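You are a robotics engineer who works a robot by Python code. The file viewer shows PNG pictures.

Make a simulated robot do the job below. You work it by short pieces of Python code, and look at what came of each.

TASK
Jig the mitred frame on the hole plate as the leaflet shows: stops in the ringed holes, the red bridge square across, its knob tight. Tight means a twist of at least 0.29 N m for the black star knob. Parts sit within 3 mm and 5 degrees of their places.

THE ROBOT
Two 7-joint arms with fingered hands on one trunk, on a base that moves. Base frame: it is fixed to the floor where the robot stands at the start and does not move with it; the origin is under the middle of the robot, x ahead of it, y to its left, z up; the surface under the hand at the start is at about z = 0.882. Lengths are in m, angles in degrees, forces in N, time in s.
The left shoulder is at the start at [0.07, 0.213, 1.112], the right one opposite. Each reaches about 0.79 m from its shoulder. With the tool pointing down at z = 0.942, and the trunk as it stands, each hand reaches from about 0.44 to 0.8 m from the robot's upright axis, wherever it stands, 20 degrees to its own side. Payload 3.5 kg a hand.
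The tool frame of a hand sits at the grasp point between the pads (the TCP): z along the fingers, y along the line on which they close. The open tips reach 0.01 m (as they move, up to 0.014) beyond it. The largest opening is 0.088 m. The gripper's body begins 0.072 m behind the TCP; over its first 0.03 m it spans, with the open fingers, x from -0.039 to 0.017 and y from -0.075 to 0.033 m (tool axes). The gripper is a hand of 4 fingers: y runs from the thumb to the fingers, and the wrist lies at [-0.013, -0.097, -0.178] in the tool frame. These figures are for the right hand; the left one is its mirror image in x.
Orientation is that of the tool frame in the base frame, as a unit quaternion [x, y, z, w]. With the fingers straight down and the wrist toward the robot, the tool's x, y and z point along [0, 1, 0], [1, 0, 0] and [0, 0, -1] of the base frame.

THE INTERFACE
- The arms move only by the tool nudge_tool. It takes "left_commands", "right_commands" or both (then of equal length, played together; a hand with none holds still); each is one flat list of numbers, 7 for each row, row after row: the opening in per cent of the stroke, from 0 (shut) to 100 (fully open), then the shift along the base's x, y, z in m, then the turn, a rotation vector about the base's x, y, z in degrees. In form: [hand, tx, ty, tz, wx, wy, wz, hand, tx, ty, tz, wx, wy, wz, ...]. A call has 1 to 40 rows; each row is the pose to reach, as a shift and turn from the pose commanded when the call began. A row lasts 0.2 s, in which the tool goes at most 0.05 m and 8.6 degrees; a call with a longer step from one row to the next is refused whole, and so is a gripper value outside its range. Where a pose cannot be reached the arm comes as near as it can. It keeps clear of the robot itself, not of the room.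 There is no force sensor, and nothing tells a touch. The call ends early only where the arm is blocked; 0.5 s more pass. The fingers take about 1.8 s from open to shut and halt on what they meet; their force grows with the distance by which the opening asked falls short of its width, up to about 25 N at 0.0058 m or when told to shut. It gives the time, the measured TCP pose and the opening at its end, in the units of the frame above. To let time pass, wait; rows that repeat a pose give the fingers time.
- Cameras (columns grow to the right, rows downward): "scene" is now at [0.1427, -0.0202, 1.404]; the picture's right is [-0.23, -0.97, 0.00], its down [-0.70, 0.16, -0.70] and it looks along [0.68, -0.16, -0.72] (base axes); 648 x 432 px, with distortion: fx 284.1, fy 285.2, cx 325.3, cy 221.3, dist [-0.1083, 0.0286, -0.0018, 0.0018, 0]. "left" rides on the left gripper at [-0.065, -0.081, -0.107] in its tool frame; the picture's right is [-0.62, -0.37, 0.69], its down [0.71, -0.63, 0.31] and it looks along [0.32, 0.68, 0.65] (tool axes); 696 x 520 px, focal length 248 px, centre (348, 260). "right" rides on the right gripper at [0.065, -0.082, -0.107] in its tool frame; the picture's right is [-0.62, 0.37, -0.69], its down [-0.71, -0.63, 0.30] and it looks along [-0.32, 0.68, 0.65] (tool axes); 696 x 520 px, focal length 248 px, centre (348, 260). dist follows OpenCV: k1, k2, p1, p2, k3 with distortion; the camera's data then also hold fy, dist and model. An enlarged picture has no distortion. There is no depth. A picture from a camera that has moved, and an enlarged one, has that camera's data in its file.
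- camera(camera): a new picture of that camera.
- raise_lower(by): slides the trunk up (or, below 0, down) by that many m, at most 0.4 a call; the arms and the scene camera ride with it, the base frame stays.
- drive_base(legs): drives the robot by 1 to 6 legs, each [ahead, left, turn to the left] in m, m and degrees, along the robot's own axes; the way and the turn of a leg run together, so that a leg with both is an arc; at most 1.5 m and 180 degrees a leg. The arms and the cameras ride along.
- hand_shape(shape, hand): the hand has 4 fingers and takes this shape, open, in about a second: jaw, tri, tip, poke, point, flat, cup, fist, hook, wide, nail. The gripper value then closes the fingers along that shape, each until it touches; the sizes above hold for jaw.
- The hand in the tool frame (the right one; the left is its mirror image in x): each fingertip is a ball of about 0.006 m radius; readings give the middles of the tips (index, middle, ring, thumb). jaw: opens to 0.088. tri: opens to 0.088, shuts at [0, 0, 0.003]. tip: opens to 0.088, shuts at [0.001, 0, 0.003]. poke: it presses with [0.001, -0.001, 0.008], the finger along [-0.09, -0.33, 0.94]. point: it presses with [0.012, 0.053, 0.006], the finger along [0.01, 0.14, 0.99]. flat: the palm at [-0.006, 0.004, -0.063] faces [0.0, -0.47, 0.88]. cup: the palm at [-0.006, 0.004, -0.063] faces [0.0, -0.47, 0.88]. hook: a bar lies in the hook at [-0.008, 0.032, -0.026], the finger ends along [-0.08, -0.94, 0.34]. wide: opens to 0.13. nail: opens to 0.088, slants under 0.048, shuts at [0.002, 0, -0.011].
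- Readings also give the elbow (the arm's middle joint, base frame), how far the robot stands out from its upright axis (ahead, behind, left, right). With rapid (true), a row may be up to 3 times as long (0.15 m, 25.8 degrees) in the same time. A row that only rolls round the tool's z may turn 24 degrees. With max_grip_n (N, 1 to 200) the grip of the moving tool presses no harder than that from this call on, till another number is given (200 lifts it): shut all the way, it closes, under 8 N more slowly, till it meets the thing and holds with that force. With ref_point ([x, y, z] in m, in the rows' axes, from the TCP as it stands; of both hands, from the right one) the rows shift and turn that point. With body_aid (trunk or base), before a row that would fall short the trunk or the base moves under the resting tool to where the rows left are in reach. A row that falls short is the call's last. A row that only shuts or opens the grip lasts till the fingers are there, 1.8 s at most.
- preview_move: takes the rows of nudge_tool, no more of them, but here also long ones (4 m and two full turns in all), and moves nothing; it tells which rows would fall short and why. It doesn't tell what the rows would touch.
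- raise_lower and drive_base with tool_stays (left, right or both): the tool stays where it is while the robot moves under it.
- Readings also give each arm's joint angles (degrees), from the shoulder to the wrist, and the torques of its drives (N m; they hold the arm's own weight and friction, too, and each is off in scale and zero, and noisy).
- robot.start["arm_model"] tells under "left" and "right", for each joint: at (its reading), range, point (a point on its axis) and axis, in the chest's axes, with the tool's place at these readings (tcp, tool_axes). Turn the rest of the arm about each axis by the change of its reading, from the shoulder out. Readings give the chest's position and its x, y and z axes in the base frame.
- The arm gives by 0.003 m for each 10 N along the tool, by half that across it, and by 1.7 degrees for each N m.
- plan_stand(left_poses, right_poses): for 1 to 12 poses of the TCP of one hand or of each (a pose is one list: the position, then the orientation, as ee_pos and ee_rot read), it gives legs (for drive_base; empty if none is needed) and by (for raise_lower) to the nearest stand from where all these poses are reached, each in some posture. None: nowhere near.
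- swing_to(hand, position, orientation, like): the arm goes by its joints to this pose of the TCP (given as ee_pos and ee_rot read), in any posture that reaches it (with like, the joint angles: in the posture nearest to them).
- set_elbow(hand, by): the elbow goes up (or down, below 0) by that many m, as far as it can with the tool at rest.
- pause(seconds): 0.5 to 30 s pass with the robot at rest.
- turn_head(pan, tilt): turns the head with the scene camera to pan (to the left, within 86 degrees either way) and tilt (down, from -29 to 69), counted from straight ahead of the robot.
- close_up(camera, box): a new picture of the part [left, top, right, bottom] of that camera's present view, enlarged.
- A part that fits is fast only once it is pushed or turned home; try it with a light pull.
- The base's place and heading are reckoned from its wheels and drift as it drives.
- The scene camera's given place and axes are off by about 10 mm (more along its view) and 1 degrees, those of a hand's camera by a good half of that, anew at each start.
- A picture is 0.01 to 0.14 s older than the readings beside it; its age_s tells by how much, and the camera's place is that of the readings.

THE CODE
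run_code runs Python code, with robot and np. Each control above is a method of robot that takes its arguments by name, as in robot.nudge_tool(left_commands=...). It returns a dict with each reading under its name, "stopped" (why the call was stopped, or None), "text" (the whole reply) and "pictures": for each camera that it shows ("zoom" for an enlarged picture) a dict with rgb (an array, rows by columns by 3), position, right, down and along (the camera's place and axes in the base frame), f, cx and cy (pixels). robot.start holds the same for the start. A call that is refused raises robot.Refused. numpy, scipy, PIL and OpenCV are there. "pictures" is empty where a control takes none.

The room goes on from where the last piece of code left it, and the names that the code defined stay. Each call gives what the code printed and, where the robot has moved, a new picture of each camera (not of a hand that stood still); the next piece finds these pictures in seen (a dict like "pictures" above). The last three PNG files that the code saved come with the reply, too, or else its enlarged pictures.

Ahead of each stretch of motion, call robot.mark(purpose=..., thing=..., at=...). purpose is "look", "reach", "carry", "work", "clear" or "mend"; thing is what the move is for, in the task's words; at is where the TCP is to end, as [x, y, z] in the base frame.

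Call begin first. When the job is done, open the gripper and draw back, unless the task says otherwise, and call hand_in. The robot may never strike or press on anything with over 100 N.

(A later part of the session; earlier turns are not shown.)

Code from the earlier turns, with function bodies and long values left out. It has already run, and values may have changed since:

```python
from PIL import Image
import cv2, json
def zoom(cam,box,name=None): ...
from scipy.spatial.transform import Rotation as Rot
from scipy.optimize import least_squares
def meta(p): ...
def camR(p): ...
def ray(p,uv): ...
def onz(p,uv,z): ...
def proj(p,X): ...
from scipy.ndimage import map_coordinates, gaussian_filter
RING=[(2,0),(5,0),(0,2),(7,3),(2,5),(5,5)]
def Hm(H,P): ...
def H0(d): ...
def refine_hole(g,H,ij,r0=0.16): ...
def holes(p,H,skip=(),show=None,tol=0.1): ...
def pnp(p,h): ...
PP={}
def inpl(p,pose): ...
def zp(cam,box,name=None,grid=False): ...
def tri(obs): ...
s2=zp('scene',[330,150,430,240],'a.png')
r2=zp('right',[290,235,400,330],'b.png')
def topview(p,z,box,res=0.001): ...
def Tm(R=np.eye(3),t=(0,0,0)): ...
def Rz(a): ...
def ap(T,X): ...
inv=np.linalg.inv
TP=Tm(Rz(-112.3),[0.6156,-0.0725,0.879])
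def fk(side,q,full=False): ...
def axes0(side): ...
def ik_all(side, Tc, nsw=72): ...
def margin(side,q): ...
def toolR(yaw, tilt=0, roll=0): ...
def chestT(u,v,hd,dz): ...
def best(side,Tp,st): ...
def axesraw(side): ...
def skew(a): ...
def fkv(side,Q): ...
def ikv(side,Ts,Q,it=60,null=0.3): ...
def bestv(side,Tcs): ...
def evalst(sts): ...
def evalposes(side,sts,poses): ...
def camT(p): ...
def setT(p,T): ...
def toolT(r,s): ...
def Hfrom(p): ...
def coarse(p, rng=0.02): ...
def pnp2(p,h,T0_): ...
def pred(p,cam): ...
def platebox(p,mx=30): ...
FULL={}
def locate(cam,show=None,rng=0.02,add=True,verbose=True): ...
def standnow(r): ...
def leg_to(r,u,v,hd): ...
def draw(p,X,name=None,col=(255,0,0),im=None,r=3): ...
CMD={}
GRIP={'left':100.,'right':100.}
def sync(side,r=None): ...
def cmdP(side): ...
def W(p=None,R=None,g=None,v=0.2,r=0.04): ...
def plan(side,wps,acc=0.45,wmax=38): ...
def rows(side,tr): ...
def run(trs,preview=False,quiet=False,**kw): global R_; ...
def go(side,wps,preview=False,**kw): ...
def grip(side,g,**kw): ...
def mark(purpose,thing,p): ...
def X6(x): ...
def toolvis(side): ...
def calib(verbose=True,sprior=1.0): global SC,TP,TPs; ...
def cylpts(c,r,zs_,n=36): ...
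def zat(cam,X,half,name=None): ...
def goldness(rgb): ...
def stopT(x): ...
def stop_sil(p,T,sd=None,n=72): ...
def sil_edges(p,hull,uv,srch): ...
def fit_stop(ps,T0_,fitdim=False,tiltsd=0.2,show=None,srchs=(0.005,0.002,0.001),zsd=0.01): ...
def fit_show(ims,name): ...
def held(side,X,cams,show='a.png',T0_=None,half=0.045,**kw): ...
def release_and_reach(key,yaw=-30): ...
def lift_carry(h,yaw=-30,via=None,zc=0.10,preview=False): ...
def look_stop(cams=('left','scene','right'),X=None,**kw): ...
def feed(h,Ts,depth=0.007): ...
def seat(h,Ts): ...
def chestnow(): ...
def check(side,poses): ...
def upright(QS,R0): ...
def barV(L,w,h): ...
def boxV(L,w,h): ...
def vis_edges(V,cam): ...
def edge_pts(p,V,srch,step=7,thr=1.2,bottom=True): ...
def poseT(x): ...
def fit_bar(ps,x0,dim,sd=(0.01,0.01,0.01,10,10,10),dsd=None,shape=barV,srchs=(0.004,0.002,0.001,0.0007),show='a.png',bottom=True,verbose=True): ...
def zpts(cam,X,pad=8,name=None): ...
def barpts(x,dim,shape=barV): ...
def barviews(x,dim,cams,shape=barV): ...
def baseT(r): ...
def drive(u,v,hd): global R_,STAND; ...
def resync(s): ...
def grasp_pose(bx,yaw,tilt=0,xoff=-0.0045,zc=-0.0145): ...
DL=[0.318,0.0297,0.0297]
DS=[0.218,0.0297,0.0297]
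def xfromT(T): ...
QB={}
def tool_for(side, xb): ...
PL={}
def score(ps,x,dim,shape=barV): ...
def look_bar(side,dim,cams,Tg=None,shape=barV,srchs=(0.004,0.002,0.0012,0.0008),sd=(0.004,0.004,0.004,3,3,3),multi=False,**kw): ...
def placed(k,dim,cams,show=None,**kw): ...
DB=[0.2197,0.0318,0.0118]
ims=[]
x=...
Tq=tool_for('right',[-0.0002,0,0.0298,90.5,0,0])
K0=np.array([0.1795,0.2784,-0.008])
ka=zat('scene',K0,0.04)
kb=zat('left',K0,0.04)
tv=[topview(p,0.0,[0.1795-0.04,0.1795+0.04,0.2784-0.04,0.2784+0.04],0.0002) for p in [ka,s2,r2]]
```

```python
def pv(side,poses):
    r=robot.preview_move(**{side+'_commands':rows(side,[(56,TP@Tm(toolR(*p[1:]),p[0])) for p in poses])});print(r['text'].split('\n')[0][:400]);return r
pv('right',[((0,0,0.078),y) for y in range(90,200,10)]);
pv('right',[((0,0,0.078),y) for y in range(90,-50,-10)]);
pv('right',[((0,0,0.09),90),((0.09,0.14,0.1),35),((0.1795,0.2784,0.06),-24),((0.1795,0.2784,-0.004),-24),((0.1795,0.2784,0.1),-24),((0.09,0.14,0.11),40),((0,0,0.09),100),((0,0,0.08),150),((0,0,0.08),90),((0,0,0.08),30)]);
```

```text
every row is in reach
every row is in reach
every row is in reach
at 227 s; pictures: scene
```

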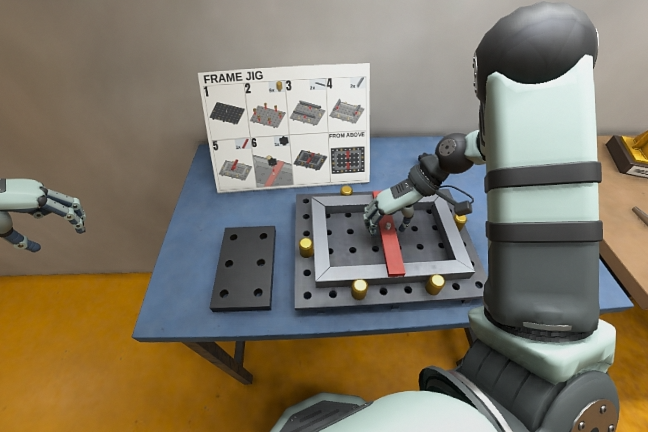

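```python
c0=cmdP('right')[:3,3];RKn=toolR(-24.4);pK=np.array([0.1795,0.2784,-0.004])
wp=[W(c0+[0,0,0.045],88,v=0.1,r=0.02),W(pK+[-0.012,-0.015,0.085],RKn,r=0.03),W(pK+[-0.002,0,0.035],v=0.1)]
r=go('right',wp,preview=True)
if 'every row is in reach' in r['text']:
    mark('reach','black star knob',pK);go('right',wp)
    R_=robot.hand_shape(shape='tri',hand='right');GRIP['right']=100;print(R_['right_fingertips'])
    for k in ['right','scene','left']: locate(k)
    ka=zat('right',K0,0.045,'a.png');kb=zat('scene',K0,0.045,'b.png');kc=zat('left',K0,0.045)
    print(toolvis('right')[:3,3])
```

```text
22 rows: every row is in reach
right fingertips at the last pose, as now bent (base frame): [[0.828, -0.364, 0.909], [0.817, -0.374, 0.91], [0.807, -0.383, 0.913], [0.781, -0.322, 0.911]]
right 22 rows t=232.0 cmd [0.1775 0.2784 0.031 ] err mm [ 3.  -0.4  0.8] deg [-0.18 -0.03 -0.23] open 0.0485 q [118.8, 19.9, -33.3, 60.6, -9.7, -21.4, 25.2]
[[0.0072, 0.0477, 0.0029], [-0.0063, 0.0493, 0.0029], [-0.0205, -0.0059, -0.0424], [-0.0001, -0.0503, 0.0009]]
right plate not in view
scene holes 16 err 0.06 off pred mm [-0.3725 -0.3592 -0.0335] deg [ 0.0435  0.0093 -0.0129]
left holes 11 err 0.09 off pred mm [-0.8329 -1.2139  0.8104] deg [ 0.0072  0.0302 -0.0421]
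[0.1794 0.28   0.0308]
at 233 s; pictures: scene, right, a.png, b.png
```

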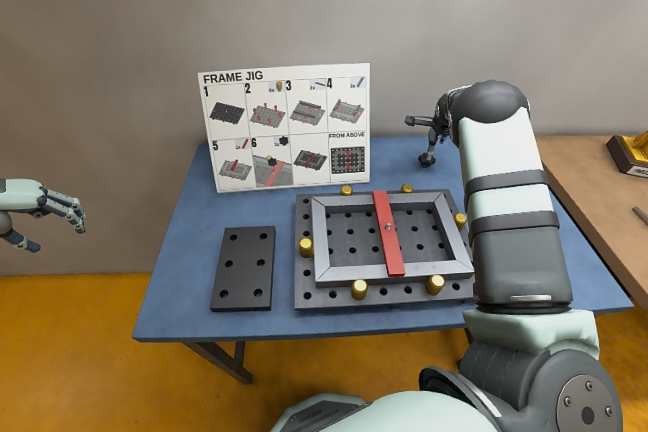

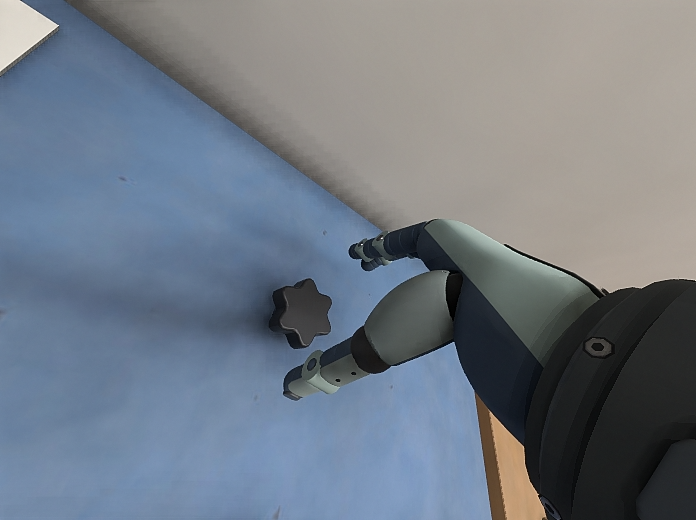

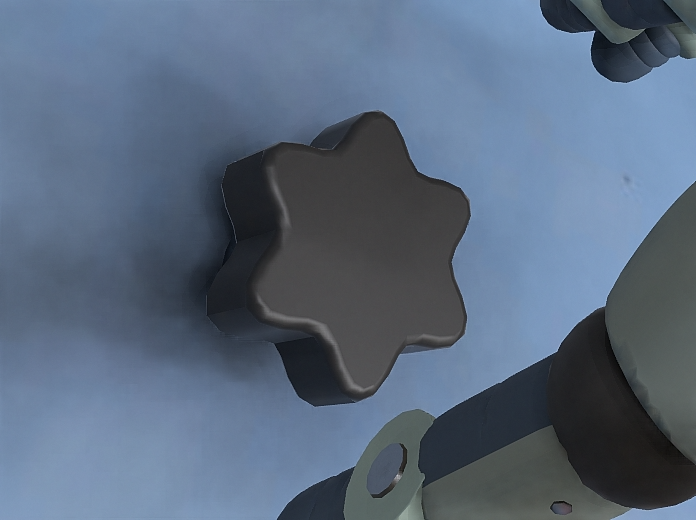

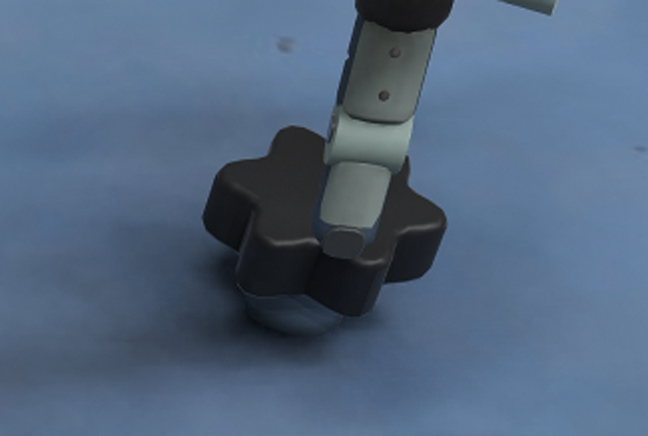

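```python
KD=np.array([0.0215,0.003,0.0145,0.0])
def knobT(x): return Tm(Rot.from_rotvec([x[4],x[5],0],degrees=True).as_matrix()@Rz(x[3]),x[:3])  # origin: middle of the top
TH=np.linspace(0,2*np.pi,180,endpoint=False)
def knobC(kd):
    r=kd[0]+kd[1]*np.cos(6*TH)+kd[3]*np.cos(12*TH);xy=np.c_[r*np.cos(TH),r*np.sin(TH)]
    return np.r_[np.c_[xy,np.full(180,-0.0005)],np.c_[xy,np.full(180,-kd[2]+0.0005)]]
def knob_edges(p,x,kd,sr):
    X=ap(knobT(x),knobC(kd));uv=proj(p,X);hh,ww=p['rgb'].shape[:2];m=np.zeros((hh,ww),np.uint8);q=np.round(uv*8).astype(np.int32)
    cv2.fillPoly(m,[q[:180]],1,shift=3);cv2.fillPoly(m,[q[180:]],1,shift=3)
    for i in range(180): j=(i+1)%180;cv2.fillConvexPoly(m,q[[i,j,j+180,i+180]],1,shift=3)
    if 'lin' not in p: p['lin']=cv2.GaussianBlur(np.log(p['rgb'].astype(np.float32)+25),(0,0),0.9)*60
    I=p['lin'];sc=p['f']/ap(inv(camT(p)),x[:3])[2];out=[];M=max(3,sr*sc);d=np.arange(-M,M+.01,0.5)
    for i in range(360):
        b=i//180*180;t=uv[b+(i+1)%180]-uv[b+(i-1)%180];t/=np.linalg.norm(t);N=np.array([-t[1],t[0]])
        if not(5<uv[i,0]<ww-6 and 5<uv[i,1]<hh-6): continue
        a1=np.round(uv[i]+2.5*N).astype(int);a2=np.round(uv[i]-2.5*N).astype(int);m1=m[a1[1],a1[0]];m2=m[a2[1],a2[0]]
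        if m1==m2: continue
        Q=uv[i]+d[:,None]*N;v=np.stack([map_coordinates(I[...,c],[Q[:,1],Q[:,0]],order=1,mode='nearest') for c in range(3)],1)
        g=np.linalg.norm(np.gradient(v,axis=0),axis=1)*2;pk=np.where((g[1:-1]>=g[:-2])&(g[1:-1]>g[2:]))[0]+1
        if len(pk)==0: continue
        j=pk[(g*np.exp(-0.5*(d/M)**2))[pk].argmax()]
        if g[j]<2: continue
        out.append((i,*(uv[i]+d[j]*N),*N,sc))
    return np.array(out).reshape(-1,6)
def fit_knob(ps,x0,sd=(0.004,0.004,0.004,10,3,3),fitdim=False,srchs=(0.003,0.0015,0.0008),show='a.png',verbose=True):
    x0=np.array(x0,float);sds=np.r_[sd,[0.001,0.001,0.002,0.0005] if fitdim else [1e-7]*4];y=np.zeros(10);z0=np.r_[x0,KD]
    for sr in srchs:
        z=z0+y*sds;E=[knob_edges(p,z[:6],z[6:],sr) for p in ps];c=max(0.0002,sr/4)
        def res(y):
            z=z0+y*sds;X=ap(knobT(z[:6]),knobC(z[6:]))
            return np.concatenate([((proj(p,X[e[:,0].astype(int)])-e[:,1:3])*e[:,3:5]).sum(1)/e[:,5] for p,e in zip(ps,E) if len(e)])
        def f(y): r=res(y)/c;return np.r_[np.sign(r)*np.sqrt(np.log1p(r*r))*0.6,y]
        so=least_squares(f,y);y=so.x
    z=z0+y*sds;r=res(y)
    if show:
        ims=[]
        for p,e in zip(ps,E):
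            im=np.clip(p['rgb']*1.3,0,255).astype(np.uint8);uv=proj(p,ap(knobT(z[:6]),knobC(z[6:])))
            cv2.polylines(im,[np.round(uv[:180]*4).astype(np.int32)],True,(255,0,0),1,cv2.LINE_AA,2)
            for q in e: cv2.circle(im,(int(round(q[1])),int(round(q[2]))),1,(0,255,0),-1)
            ims.append(im)
        fit_show(ims,show)
    if verbose: print('knob top mm',(z[:3]*1000).round(2),'phase %.1f'%z[3],'tilt',z[4:6].round(1),'n',[len(e) for e in E],'inl %.2f'%(abs(r)<0.0004).mean(),(z[6:]*1000).round(2) if fitdim else '')
    return z[:6],z[6:],(abs(r)<0.0004).mean()
xk,kd,_=fit_knob([kb,kc,s2,r2],[0.1795,0.2784,0,95.6,0,0],sd=(0.003,0.003,0.002,5,0.01,0.01),fitdim=True);KD=kd
xk2,_,_=fit_knob([ka],xk,sd=(0.003,0.003,0.003,5,0.01,0.01),show='b.png')
print('in tool',ap(inv(toolvis('right')),xk2[:3]))
ims=[draw(p,cylpts(xk[:2],0.011,[-0.032],40),r=1) for p in [kb,kc,s2]];fit_show(ims[:2],'c.png')
```

```text
knob top mm [180.37 280.51  -1.24] phase 96.5 tilt [-0. -0.] n [170, 140, 173, 188] inl 0.82 [21.18  3.26 14.79  0.05]
knob top mm [179.35 280.08  -1.67] phase 96.5 tilt [-0. -0.] n [166] inl 0.96 
in tool [0.0003 0.0001 0.0325]
at 233 s; pictures: a.png, b.png, c.png
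```

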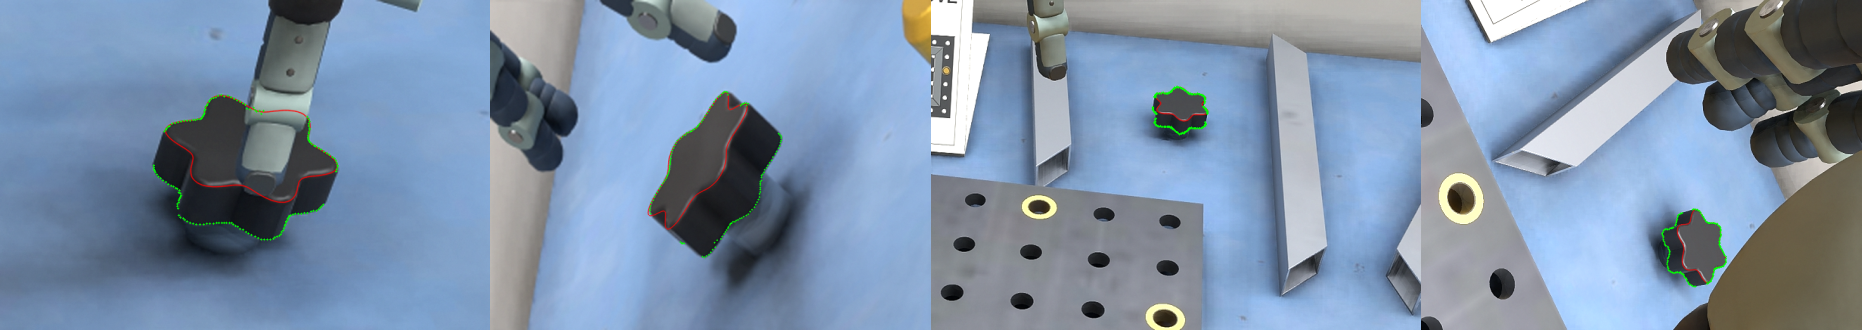

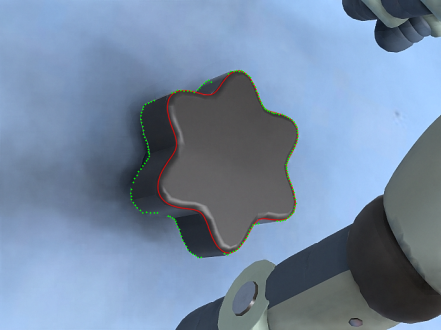

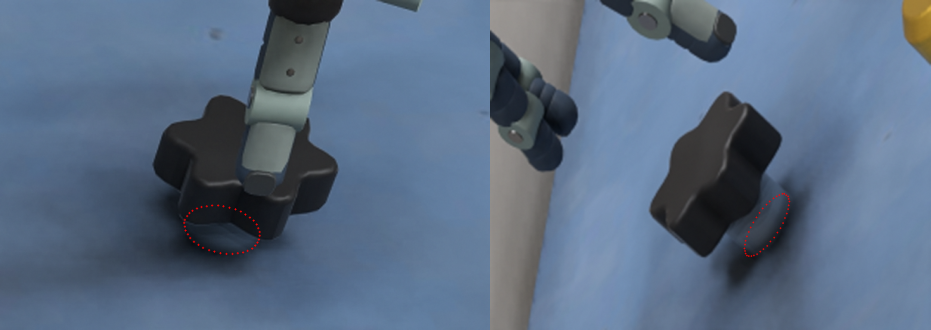

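```python
c0=cmdP('right')[:3,3];RKn=toolR(-23.5)
go('right',[W(c0+[0,0,-0.015],RKn,68,v=0.03,r=0),W(c0+[0,0,-0.036],v=0.05)])
def look_knob(x0,cams=('right','scene','left'),show='a.png',half=0.04,**kw):
    ok=[]
    for k in cams:
        locate(k,verbose=False);f=inpl(FULL[k],PP[k]);uv=proj(f,x0[:3])[0];hh,ww=f['rgb'].shape[:2]
        if 12<uv[0]<ww-12 and 12<uv[1]<hh-12: ok.append(k)
    global KPS;KPS=[zat(k,np.array(x0[:3])-[0,0,0.012],half) for k in ok]
    x,_,inl=fit_knob(KPS,x0,show=show,**kw);QB['knob']=inv(toolvis('right'))@knobT(x)
    print('in tool',(QB['knob'][:3,3]*1000).round(1),'axis',QB['knob'][:3,2].round(3),'open',R_['right_opening'])
    return x
def knobx(T):
    R=T[:3,:3];tl=Rot.align_vectors([R[:,2]],[[0,0,1]])[0];R2=tl.inv().as_matrix()@R
    return np.r_[T[:3,3],np.degrees(np.arctan2(R2[1,0],R2[0,0])),tl.as_rotvec(degrees=True)[:2]]
xk=look_knob(xk2,['right'],show=None,sd=(0.003,0.003,0.003,3,0.01,0.01))
e=QB['knob'][:3,3]
if abs(e[0])<0.002 and abs(e[1])<0.003 and -0.006<e[2]<-0.001:
    grip('right',0,max_grip_n=8);print(R_['right_fingertips'])
    mark('carry','black star knob',(0,0,0.08))
    go('right',[W(cmdP('right')[:3,3]+[0,0,0.015],v=0.04)])
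    locate('right',verbose=False);xk=look_knob(knobx(toolvis('right')@QB['knob']),['right'])
```

```text
right 6 rows t=234.7 cmd [ 0.1775  0.2784 -0.005 ] err mm [ 3.5  0.6 -0.1] deg [-0.43 -0.11 -0.26] open 0.0617 q [114.0, 21.0, -31.4, 59.0, -9.6, -18.4, 25.2]
right plate not in view
knob top mm [180.13 279.15  -1.49] phase 96.6 tilt [-0. -0.] n [137] inl 0.95 
in tool [-1.2 -0.7 -3.4] axis [-0.005 -0.004 -1.   ] open 0.0617
right 1 rows t=236.2 cmd [ 0.1775  0.2784 -0.005 ] err mm [ 3.5  0.7 -0.1] deg [-0.51 -0.19 -0.05] open 0.0393 q [114.0, 21.0, -31.4, 59.0, -9.6, -18.4, 25.1]
[[0.0062, 0.0229, 0.0041], [-0.0081, 0.0216, 0.0042], [-0.021, -0.0066, -0.0468], [-0.0002, -0.0316, 0.0017]]
right 3 rows t=237.1 cmd [0.1775 0.2784 0.01  ] err mm [ 1.1  0.  -1.7] deg [-0.51 -0.19 -0.05] open 0.0368 q [116.1, 20.6, -32.1, 60.0, -9.8, -19.3, 24.7]
right plate not in view
right plate not in view
knob top mm [179.22 280.07  11.64] phase 98.3 tilt [-1.5 -3.3] n [69] inl 0.62 
in tool [-0.2 -0.1 -1.5] axis [ 0.057 -0.004 -0.998] open 0.0368
at 237 s; pictures: scene, right, a.png
```

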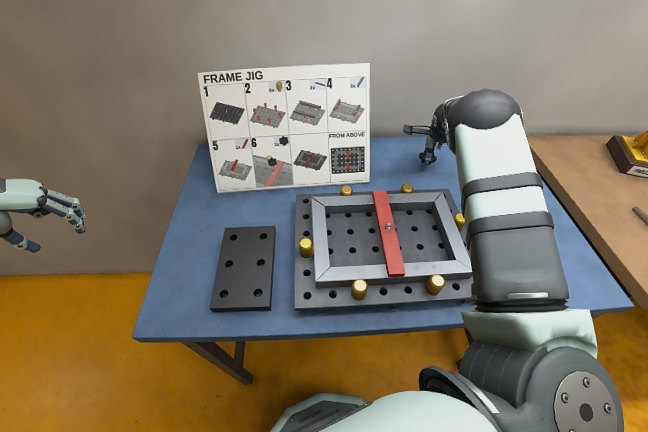

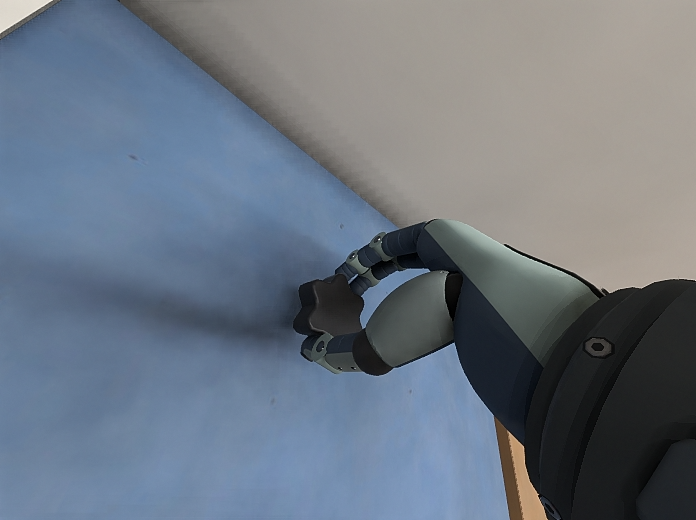

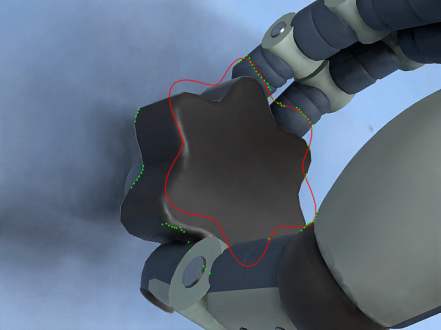

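```python
print(R_['right_fingertips'])
Tg=toolvis('right')@Tm(t=[0,-0.006,0])@QB['knob'];g=knobx(Tg);g[4:]=0;g[3]=96.5
xk=look_knob(g,['right'],srchs=(0.005,0.003,0.0015,0.0008),sd=(0.004,0.004,0.004,10,8,8))
for k in ['scene','left']: locate(k,verbose=False)
ps=[zat(k,xk[:3]-[0,0,0.012],0.04) for k in ['scene','left']]
fit_knob(ps,xk,show='b.png',sd=(0.004,0.004,0.004,10,8,8));
```

```text
[[0.0065, 0.0223, 0.0026], [-0.0067, 0.0209, 0.0029], [-0.0213, -0.0049, -0.053], [0.0002, -0.0312, 0.0036]]
right plate not in view
knob top mm [177.31 273.79  14.16] phase 93.5 tilt [0.1 1.1] n [128] inl 0.93 
in tool [-1.  -6.6 -4. ] axis [-0.024  0.001 -1.   ] open 0.0368
knob top mm [177.5  274.06  11.96] phase 93.5 tilt [0.5 0.6] n [155, 121] inl 0.92
at 237 s; pictures: a.png, b.png
```

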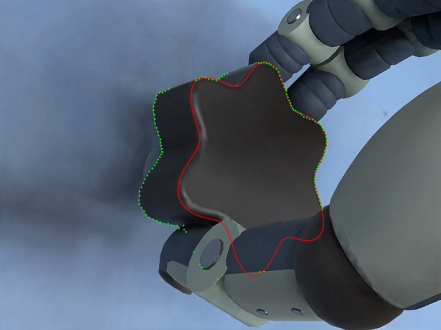

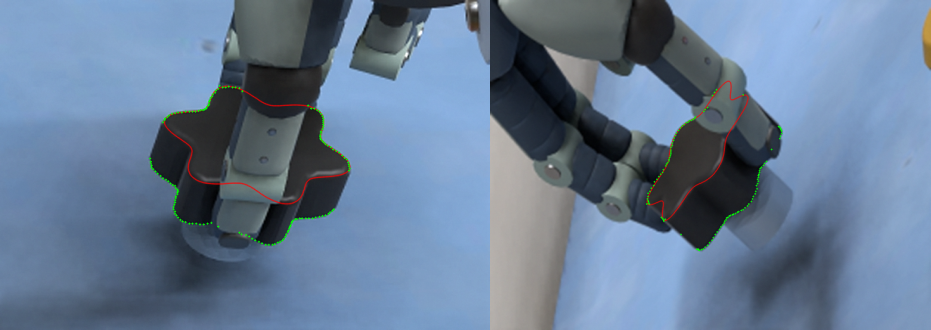

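```python
QB['knob']=inv(toolvis('right'))@knobT(xk);QK=QB['knob'].copy();QK[2,3]=-0.0035
Y0=150;Rq=toolR(Y0);pq=np.array([0,0,0.089])-Rq@QK[:3,3]+[-0.002,-0.0005,0.001];c0=cmdP('right')[:3,3]
wp=[W(c0+[0,-0.005,0.085],-10,v=0.13,r=0.04),W((0.09,0.13,0.115),65,r=0.06),W(pq+[0.003,0.003,0.015],Y0,r=0.008),W(pq,v=0.04)]
tr=plan('right',wp,wmax=40);r=run({'right':tr},preview=True)
if 'every row is in reach' in r['text']:
    run({'right':tr});print(R_['right_fingertips'],R_['text'].split('right joints allow')[-1][:60])
    locate('right');xk=look_knob(knobx(toolvis('right')@QK),half=0.045)
```

```text
28 rows: every row is in reach
right fingertips at the last pose, as now bent (base frame): [[0.589, -0.055, 0.966], [0.601, -0.047, 0.966], [0.627, -0.06, 1.022], [0.627, -0.093, 0.966]]
right 28 rows t=243.0 cmd [-0.0044 -0.0067  0.0865] err mm [ 1.3  1.1 -0.4] deg [ 0.15  0.12 -0.36] open 0.0368 q [138.8, 13.5, -28.6, 91.8, -70.5, -68.7, -99.9]
[[0.0065, 0.0223, 0.0026], [-0.0067, 0.0209, 0.0029], [-0.0208, -0.0037, -0.0539], [0.0016, -0.0303, 0.0031]]  a turn about the tool's z of: [140.0, -60.0]
trunk travel l
right few holes 4
right few holes 4
knob top mm [-0.74  0.29 91.43] phase -92.4 tilt [ 0.6 -0.9] n [128, 96, 123] inl 0.73 
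in tool [-0.1 -6.3 -4.8] axis [-0.012  0.017 -1.   ] open 0.0368
at 243 s; pictures: scene, right, a.png
```

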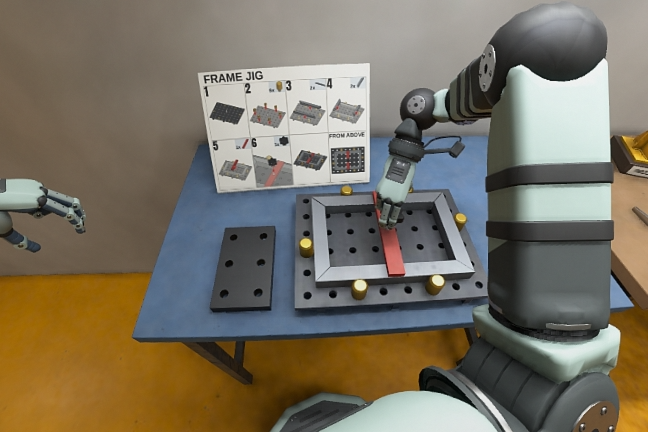

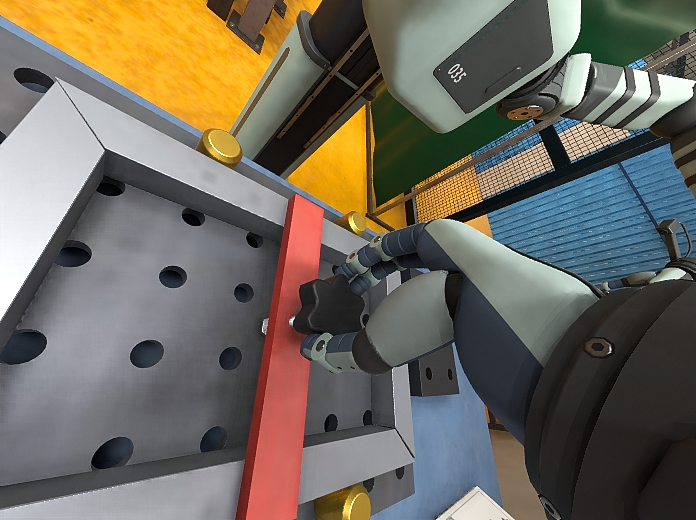

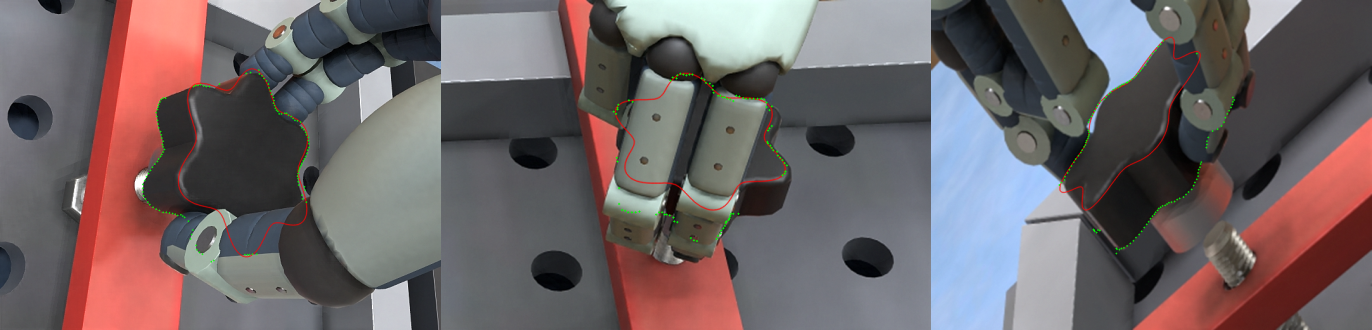

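```python
def solids():
    return [(inv(poseT(PL[k])),d) for k,d in [('D',DL),('E',DL),('C',DS),('A',DS),('B',DB)]]
def hidden(X,cam):
    hid=np.zeros(len(X),bool)
    for Ti,d in solids():
        A=ap(Ti,X);B=ap(Ti,cam);D=B-A;lo=np.array([-d[0]/2,-d[1]/2,0])+0.0006;hi=np.array([d[0]/2,d[1]/2,d[2]])-0.0006
        with np.errstate(all='ignore'): t1=(lo-A)/D;t2=(hi-A)/D
        tn=np.nanmax(np.minimum(t1,t2),1);tf=np.nanmin(np.maximum(t1,t2),1);hid|=(tn<tf)&(tf>0.0)&(tn<1)
    return hid
def refmodel(bridge=False):
    P=[];Tg=[];a=np.linspace(0,2*np.pi,20,endpoint=False)
    for i in range(8):
        for j in range(6):
            if (i,j) in RING: continue
            P.append(np.c_[(i-3.5)*.05+0.008*np.cos(a),(j-2.5)*.05+0.008*np.sin(a),a*0]);Tg.append(np.c_[-np.sin(a),np.cos(a),a*0])
    for k,d,sh in [('D',DL,barV),('E',DL,barV),('C',DS,barV),('A',DS,barV)]+([('B',DB,boxV)] if bridge else []):
        x=np.array(PL[k]).copy();x[4:]=0;x[2]=0.03 if k=='B' else 0.0001;V=ap(poseT(x),sh(*d))
        for a_,b_ in [(4,5),(7,6)]:
            t=np.linspace(0.03,0.97,30);P.append(V[a_]+np.outer(t,V[b_]-V[a_]));Tg.append(np.tile((V[b_]-V[a_])/np.linalg.norm(V[b_]-V[a_]),(30,1)))
    return np.vstack(P),np.vstack(Tg)
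def refine_cam(p,srchs=(0.003,0.0015,0.0008,0.0006),show=None,prior=(0.3,0.0015)):
    P,Tg=refmodel();T0_=camT(p);ok=~hidden(P,T0_[:3,3])&(ap(inv(T0_),P)[:,2]>0.04);P=P[ok];Tg=Tg[ok]
    I=cv2.GaussianBlur(np.log(p['rgb'].astype(np.float32)+25),(0,0),0.8)*60;hh,ww=I.shape[:2];x=np.zeros(6)
    mk=lambda x:setT(p,T0_@Tm(Rot.from_rotvec(x[:3]*prior[0],degrees=True).as_matrix(),x[3:]*prior[1]))
    for sr in srchs:
        q=mk(x);uv=proj(q,P);t=proj(q,P+Tg*1e-4)-uv;t/=np.linalg.norm(t,axis=1,keepdims=True);N=np.c_[-t[:,1],t[:,0]];sc=q['f']/ap(inv(camT(q)),P)[:,2]
        k=np.where((uv[:,0]>4)&(uv[:,0]<ww-5)&(uv[:,1]>4)&(uv[:,1]<hh-5))[0];M=np.maximum(2.0,sr*sc[k]);s=np.linspace(-1,1,33)
        Q=uv[k,None]+(M[:,None]*s)[...,None]*N[k,None]
        v=np.stack([map_coordinates(I[...,c],[Q[...,1],Q[...,0]],order=1,mode='nearest') for c in range(3)],-1)
        g=gaussian_filter(np.linalg.norm(np.gradient(v,axis=1),axis=2)/(M[:,None]/16),(0,1));w=g*np.exp(-0.5*s**2);j=w.argmax(1);r_=np.arange(len(k))
        good=(j>1)&(j<31)&(g[r_,j]>2.0);jj=np.clip(j,1,31);den=g[r_,jj-1]-2*g[r_,jj]+g[r_,jj+1];o=np.clip(0.5*(g[r_,jj-1]-g[r_,jj+1])/np.where(den<-1e-9,den,-1e9),-1,1)
        E=(uv[k]+((s[jj]+o/16)*M)[:,None]*N[k])[good];k=k[good];c=max(0.0002,sr/4)
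        res=lambda x:((proj(mk(x),P[k])-E)*N[k]).sum(1)/sc[k]
        def f(x): r=res(x)/c;return np.r_[np.sign(r)*np.sqrt(np.log1p(r*r))*0.5,x]
        x=least_squares(f,x).x
    r=res(x)
    if show:
        im=p['rgb'].copy()
        for e,a in zip(E,r): cv2.circle(im,(int(round(e[0])),int(round(e[1]))),1,(0,255,0) if abs(a)<0.0004 else (255,0,0),-1)
        Image.fromarray(im).save(show)
    return camT(mk(x)),(abs(r)<0.0004).sum(),len(r)
def locate(cam,show=None,verbose=True,**kw):
    f=robot.camera(camera=cam)['pictures'][cam];FULL[cam]=f
    fp=pred(f,cam);PP[cam]={k:fp[k] for k in ['position','right','down','along']}
    box=platebox(fp)
    if box is None: print(cam,'plate not in view');return None
    p=pred(zoom(cam,box),cam);T,n,m=refine_cam(p,show=show)
    if n<60 or n<0.45*m: print(cam,'weak fix',n,m)
    q=setT(p,T);PP[cam]={k:q[k] for k in ['position','right','down','along']}
    if verbose: print(cam,n,m,'off pred mm',((T[:3,3]-p['position'])*1000).round(2),'deg',Rot.from_matrix((inv(camT(p))@T)[:3,:3]).as_rotvec(degrees=True).round(2))
    return T
for k in ['right','scene','left']: locate(k,show=k+'.png')
xk=look_knob(xk,['right','left'],half=0.045,show='a.png');xk=look_knob(xk,['right'],half=0.045,show=None)
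```

```text
right 372 447 off pred mm [ 2.15 -0.96  0.4 ] deg [-0.01  0.13 -0.09]
scene 689 716 off pred mm [-0.04  0.15  0.25] deg [-0.01 -0.    0.  ]
left weak fix 265 601
left 265 601 off pred mm [-0.59 -0.12  1.06] deg [0.1  0.08 0.01]
left weak fix 262 604
knob top mm [ 0.59 -0.03 91.47] phase -94.4 tilt [ 0.  -0.7] n [130, 126] inl 0.88 
in tool [-0.8 -6.6 -4.2] axis [-0.018  0.007 -1.   ] open 0.0368
knob top mm [ 0.49 -0.01 91.32] phase -94.5 tilt [ 0.  -0.4] n [131] inl 0.94 
in tool [-0.9 -6.5 -4.1] axis [-0.013  0.005 -1.   ] open 0.0368
at 243 s; pictures: scene.png, left.png, a.png
```

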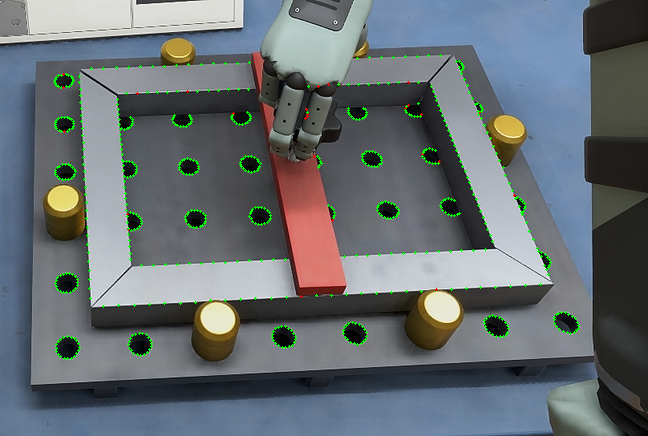

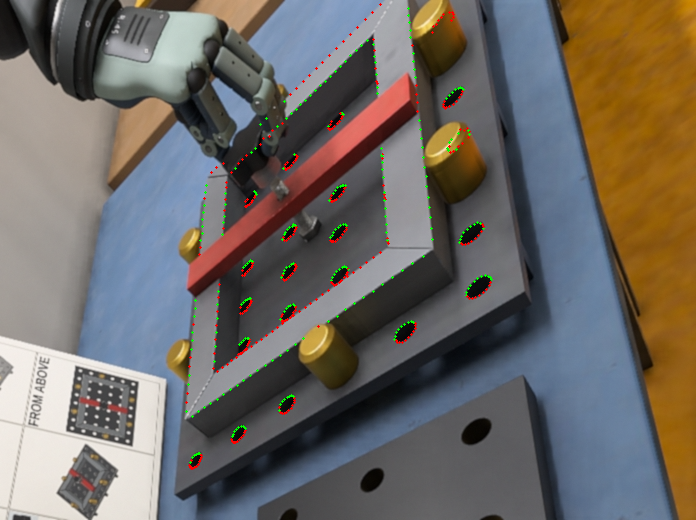

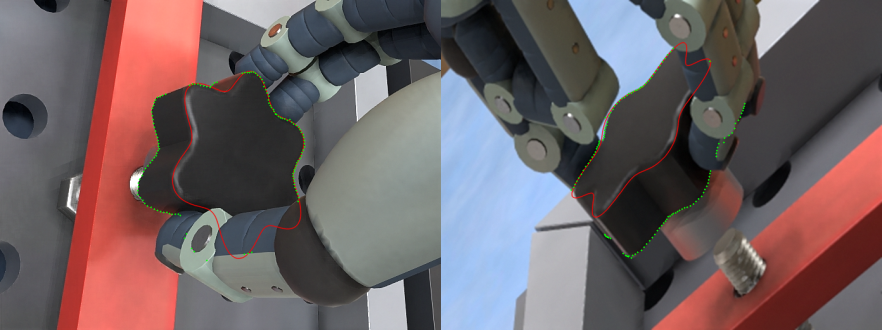

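```python
c0=cmdP('right')[:3,3]
go('right',[W(c0+[-0.0004,0,-0.011],v=0.018)])
g=xk.copy();g[2]-=0.010
xk=look_knob(g,['right','left'],half=0.045);print(R_['right_joint torques'],R_['right_fingertips'],toolvis('right')[:3,3])
```

```text
right 4 rows t=244.2 cmd [-0.0048 -0.0067  0.0755] err mm [1.8 1.5 0.6] deg [ 0.15  0.12 -0.36] open 0.0368 q [137.3, 12.7, -29.3, 92.1, -70.1, -66.9, -101.5]
left weak fix 243 601
knob top mm [-0.91 -0.16 80.72] phase -95.1 tilt [ 0.2 -0.4] n [129, 126] inl 0.85 
in tool [-1.2 -6.2 -4. ] axis [-0.012  0.008 -1.   ] open 0.0368
[12.48, -3.66, 0.42, -4.44, -0.52, -0.02, -0.2] [[0.0065, 0.0223, 0.0026], [-0.0074, 0.0194, 0.0033], [-0.0213, -0.0039, -0.0544], [-0.0003, -0.0306, 0.0027]] [-0.0031 -0.0061  0.0767]
at 244 s; pictures: scene, right, a.png
```

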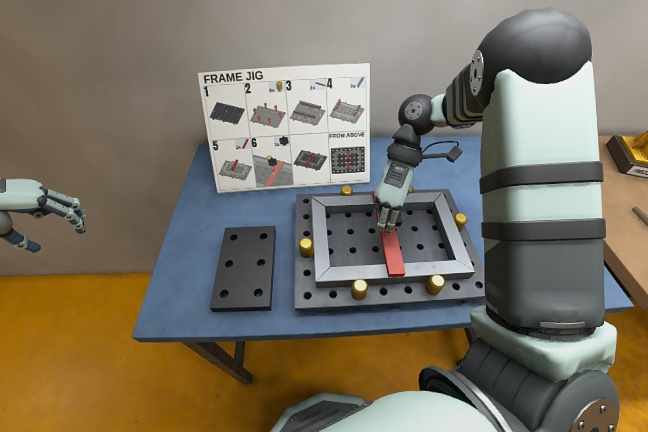

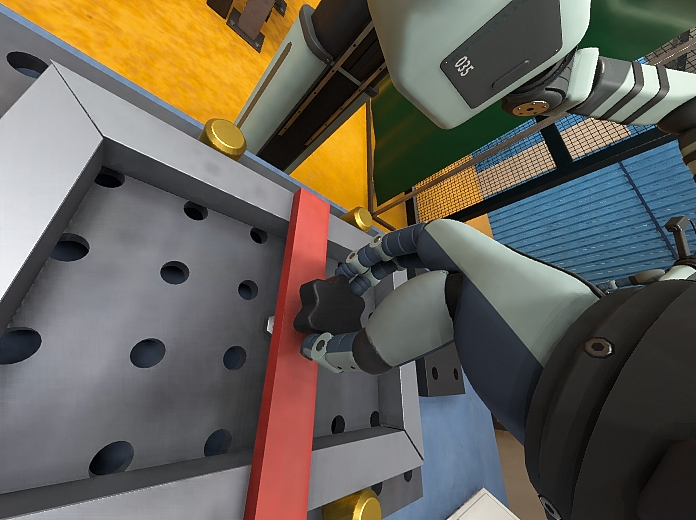

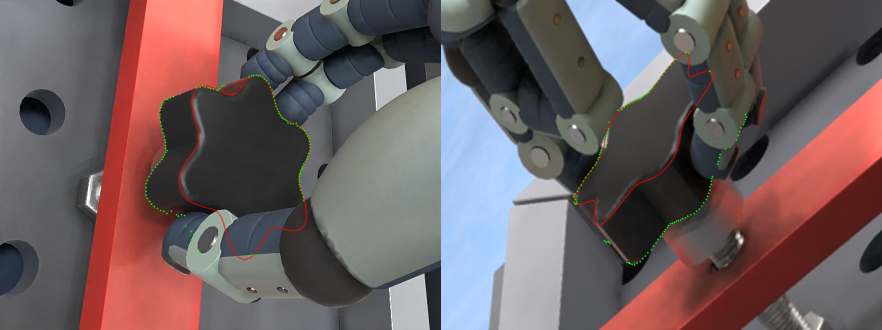

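```python
print(cmdP('right'))
print(GRIP)
print(R_['text'] if 'text' in R_ else R_.keys())
```

```text
[[ 0.866  -0.5     0.     -0.0048]
 [-0.5    -0.866  -0.     -0.0067]
 [-0.     -0.     -1.      0.0755]
 [ 0.      0.      0.      1.    ]]
{'left': 58.0, 'right': 0.0}
time: 244.2
left_ee_pos: [0.7191, 0.4735, 1.0835]
left_ee_rot: [0.993, 0.118, -0.001, -0.001]
left_opening: 0.0516
left_shape: tri
left_fingertips: [[-0.0065, 0.0302, 0.0044], [0.0062, 0.0321, 0.0034], [0.0213, -0.0055, -0.0462], [0.001, -0.0322, 0.0017]]
left_joint angles: [153.8, 41.7, 25.5, 88.9, 26.2, -61.2, -95.8]
left_joint torques: [12.0, -5.68, 5.26, -4.16, -0.65, -0.07, -0.1]
left_elbow: [0.4222, 0.625, 1.3042]
right_ee_pos: [0.6085, -0.0685, 0.9586]
right_ee_rot: [-0.32, 0.947, 0.0, 0.002]
right_opening: 0.0368
right_shape: tri
right_fingertips: [[0.0065, 0.0223, 0.0026], [-0.0074, 0.0194, 0.0033], [-0.0213, -0.0039, -0.0544], [-0.0003, -0.0306, 0.0027]]
right_joint angles: [137.3, 12.7, -29.3, 92.1, -70.1, -66.9, -101.5]
right_joint torques: [12.48, -3.66, 0.42, -4.44, -0.52, -0.02, -0.2]
right_elbow: [0.4871, -0.0696, 1.3029]
right joints allow a turn about the tool's z of: [140.0, -60.0]
trunk travel left (down, up): [-0.674, 0.166]
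robot x, y, heading: [0.2163, 0.2336, -2.0]
stands out: [0.538, 0.265, 0.475, 0.459]
chest position: [0.2197, 0.2334, 1.1099]
chest axes: [[0.9995, -0.0315, -0.0032], [0.0315, 0.9995, -0.0002], [0.0032, 0.0001, 1.0]]
head pan, tilt: [-23.9, 52.0]
at 244 s; pictures: none, as the robot has not moved
```

```python
x=look_knob(xk,cams=['right','left'],half=0.045,show='a.png')
print(x[:3]*1000,x[3:])
from PIL import Image
Image.fromarray(robot.camera(camera='scene')['pictures']['scene']['rgb']).save('b.png')
Image.fromarray(robot.camera(camera='right')['pictures']['right']['rgb']).save('c.png')
```

```text
left weak fix 238 602
knob top mm [-0.92 -0.12 80.7 ] phase -95.2 tilt [ 0.3 -0.5] n [129, 126] inl 0.83 
in tool [-1.2 -6.2 -4. ] axis [-0.013  0.01  -1.   ] open 0.0368
[-0.9195 -0.1223 80.7035] [-95.202    0.2732  -0.5411]
at 244 s; pictures: a.png, b.png, c.png
```

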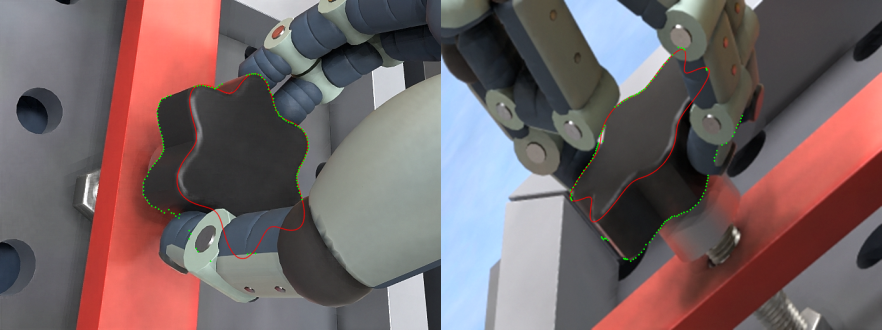

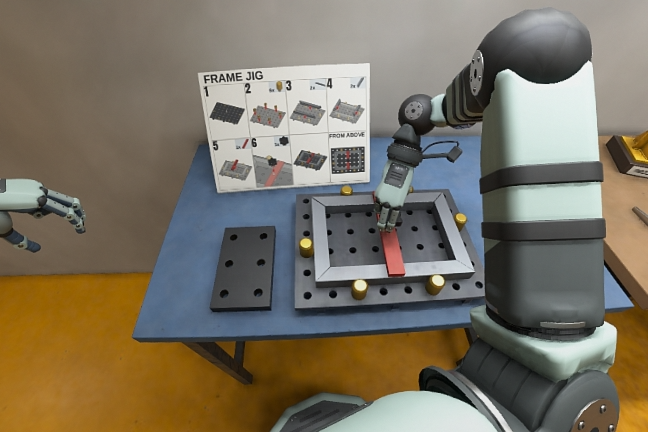

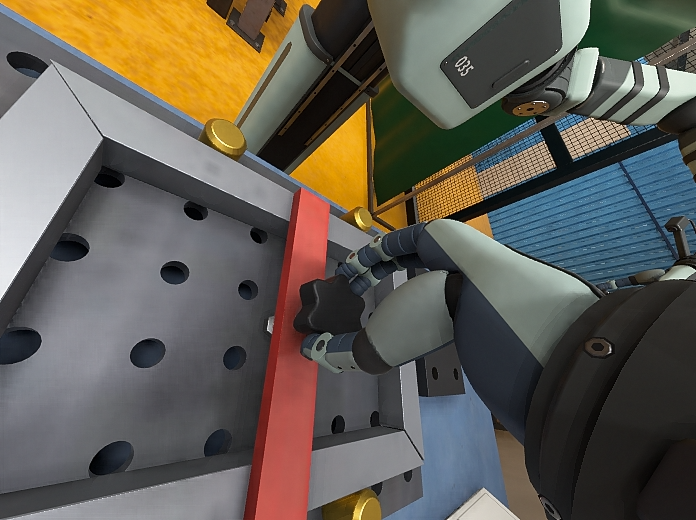

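```python
c=cmdP('right');p=c[:3,3]+[0.0009,0.0001,-0.003]
mark('carry','black star knob',p)
go('right',[W(p,v=0.015)])
xk=look_knob(xk+[0.0008,0,-0.002,0,0,0],cams=['right','left'],half=0.045)
print(R_['right_fingertips'],R_['right_joint torques'])
```

```text
right 2 rows t=245.1 cmd [-0.0039 -0.0066  0.0725] err mm [1.8 0.8 1.4] deg [ 0.31  0.11 -0.36] open 0.037 q [136.9, 12.5, -29.8, 92.1, -70.0, -66.5, -102.2]
left weak fix 266 602
knob top mm [-0.38 -0.04 79.69] phase -95.2 tilt [ 0.4 -0.7] n [143, 106] inl 0.87 
in tool [-2.4 -5.7 -5.3] axis [-0.015  0.011 -1.   ] open 0.037
[[0.0077, 0.0215, 0.003], [-0.0083, 0.0209, 0.0027], [-0.0207, -0.0033, -0.055], [-0.0018, -0.0302, 0.0024]] [11.73, -2.7, 0.46, -3.79, -0.27, 0.0, -0.17]
at 245 s; pictures: scene, a.png
```

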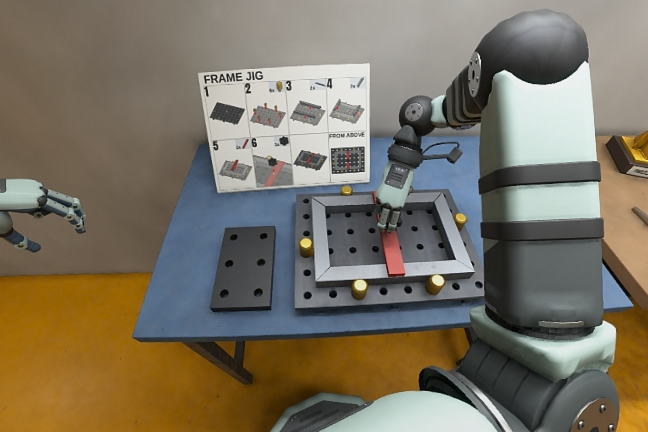

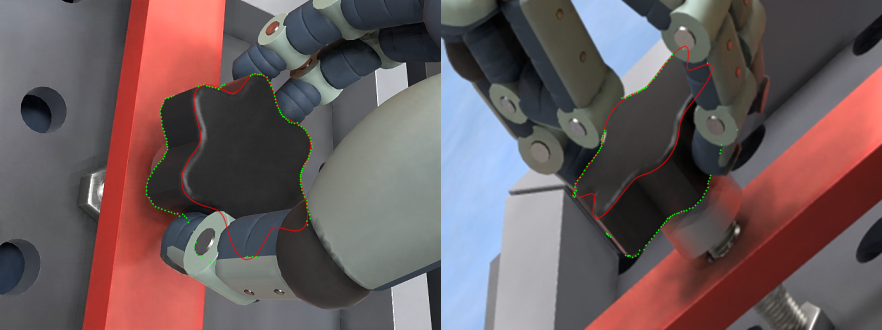

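```python
KOFF=np.array([-0.0012,-0.0062,0.0])
CEN=np.array([-0.0022,-0.0006])
def kpose(yaw,z,cen=None,off=None):
    cen=CEN if cen is None else cen;off=KOFF if off is None else off
    R=toolR(yaw);return Tm(R,np.r_[cen,z]-R@off)
def prof(total,step,ramp=2):
    # smooth fractions 0..1 with at most 'step' per row
    n=int(np.ceil(abs(total)/step))+ramp
    while True:
        w=np.array([min(1,(i+1)/(ramp+1),(n-i)/(ramp+1)) for i in range(n)])
        if abs(total)*w.max()/w.sum()<=step+1e-6: return np.cumsum(w)/w.sum()
        n+=1
def stroke(y0,y1,z0,z1,g,step=14):
    return [(g,TP@kpose(y0+(y1-y0)*s,z0+(z1-z0)*s)) for s in prof(y1-y0,step)]
tr=stroke(150,-30,0.0722,0.0710,0.0,step=13)
print(len(tr),kpose(150,0.0725)[:3,3])
mark('work','black star knob',kpose(-30,0.071)[:3,3])
run({'right':tr},rapid=True)
print(R_['right_fingertips'],R_['right_joint torques'])
x0=xk.copy();x0[3]-=180;x0[:3]=[0,0,0.0789];x0[4:]=0
xk=look_knob(x0,cams=['right','left'],half=0.045)
```

```text
16 [-0.0043 -0.0066  0.0725]
right 16 rows t=248.6 cmd [-0.0001  0.0054  0.071 ] err mm [ 0.5 -0.3  1. ] deg [-0.28 -0.25  0.11] open 0.0341 q [161.1, -16.0, -7.7, 137.2, 10.7, -1.2, 49.3]
[[0.0079, 0.0223, 0.0037], [-0.0068, 0.0186, 0.0035], [-0.0207, -0.0033, -0.055], [-0.0006, -0.0289, 0.0028]] [7.78, 1.81, 0.05, -3.6, 0.36, 0.18, -0.11]
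left weak fix 232 603
knob top mm [ 1.14  0.45 77.64] phase -277.0 tilt [-0.5 -0.6] n [138, 120] inl 0.90 
in tool [-3.4 -4.4 -4.5] axis [ 0.006  0.003 -1.   ] open 0.0341
at 249 s; pictures: scene, right, a.png
```

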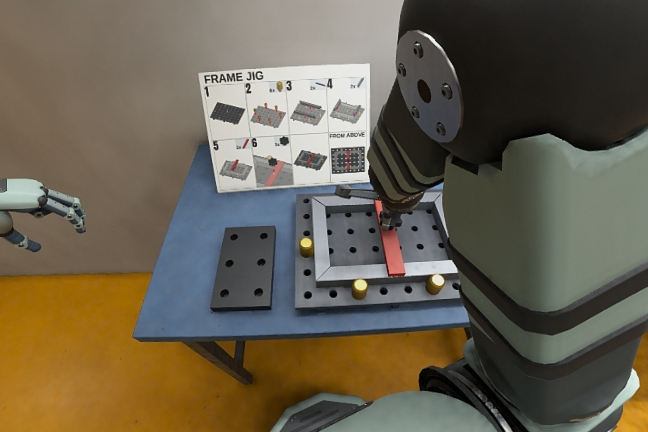

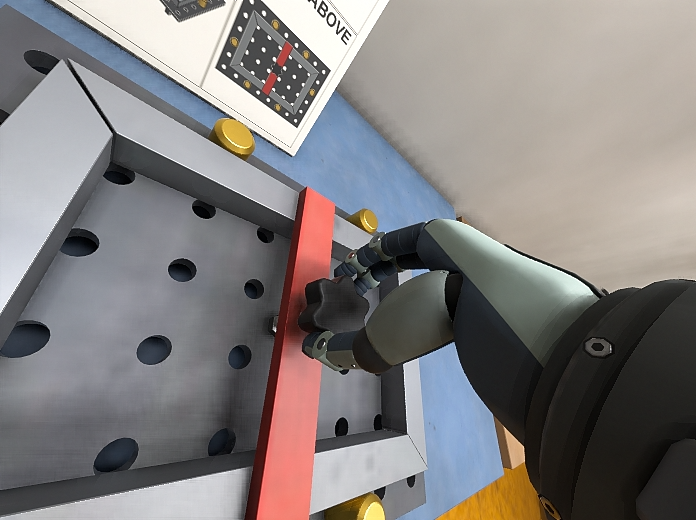

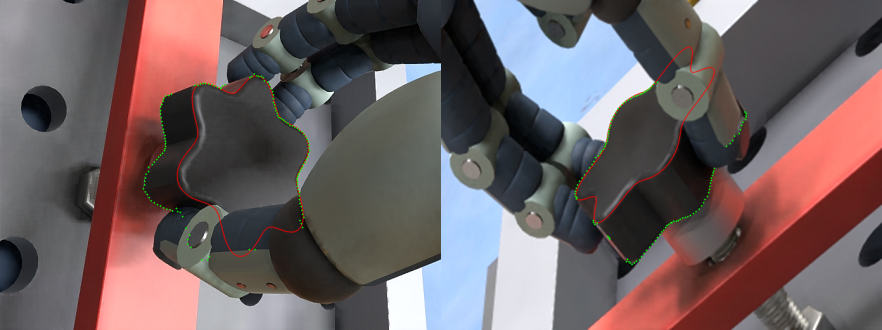

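```python
def cen_at(yaw):
    s=(yaw+30)/180
    return np.array([-0.0002,-0.0003])*(1-s)+np.array([-0.0018,-0.0004])*s
KOFF=np.array([-0.002,-0.004,0.0])
def kp2(yaw,z): return kpose(yaw,z,cen=cen_at(yaw))
def stroke(y0,y1,z0,z1,g,step=14,ramp=2):
    return [(g,TP@kp2(y0+(y1-y0)*s,z0+(z1-z0)*s)) for s in prof(y1-y0,step,ramp)]
HIST=[(-180,xk.copy(),KPS)]
back=[(72.0,CMD['right'])]+stroke(-30,150,0.071,0.0715,72.0,step=21)
fw=[(0.0,back[-1][1])]+stroke(150,-30,0.0715,0.0698,0.0,step=16)
print(len(back),len(fw))
mark('work','black star knob',kp2(-30,0.0698)[:3,3])
run({'right':back+fw},rapid=True,max_grip_n=8)
print(R_['right_fingertips'],R_['right_joint torques'])
x0=xk.copy();x0[3]-=180;x0[2]-=0.0013;x0[4:]=0
xk=look_knob(x0,cams=['right','left'],half=0.045);HIST.append((-360,xk.copy(),KPS))
```

```text
12 15
right 27 rows t=256.7 cmd [0.0001 0.0042 0.0698] err mm [-0.2  1.   1.6] deg [ 0.45 -0.22 -0.15] open 0.0334 q [161.0, -15.5, -6.8, 137.9, 12.1, -0.1, 50.2]
[[0.0079, 0.0223, 0.0037], [-0.0069, 0.0178, 0.0027], [-0.0207, -0.0033, -0.055], [0.0018, -0.0295, 0.0033]] [7.93, 1.71, -0.98, -2.78, 0.86, -0.17, -0.25]
left weak fix 238 602
knob top mm [ 1.06  0.26 77.01] phase -458.2 tilt [ 0.7 -0.4] n [136, 118] inl 0.88 
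in tool [-2.9 -4.4 -6. ] axis [-0.003 -0.006 -1.   ] open 0.0334
at 257 s; pictures: scene, a.png
```

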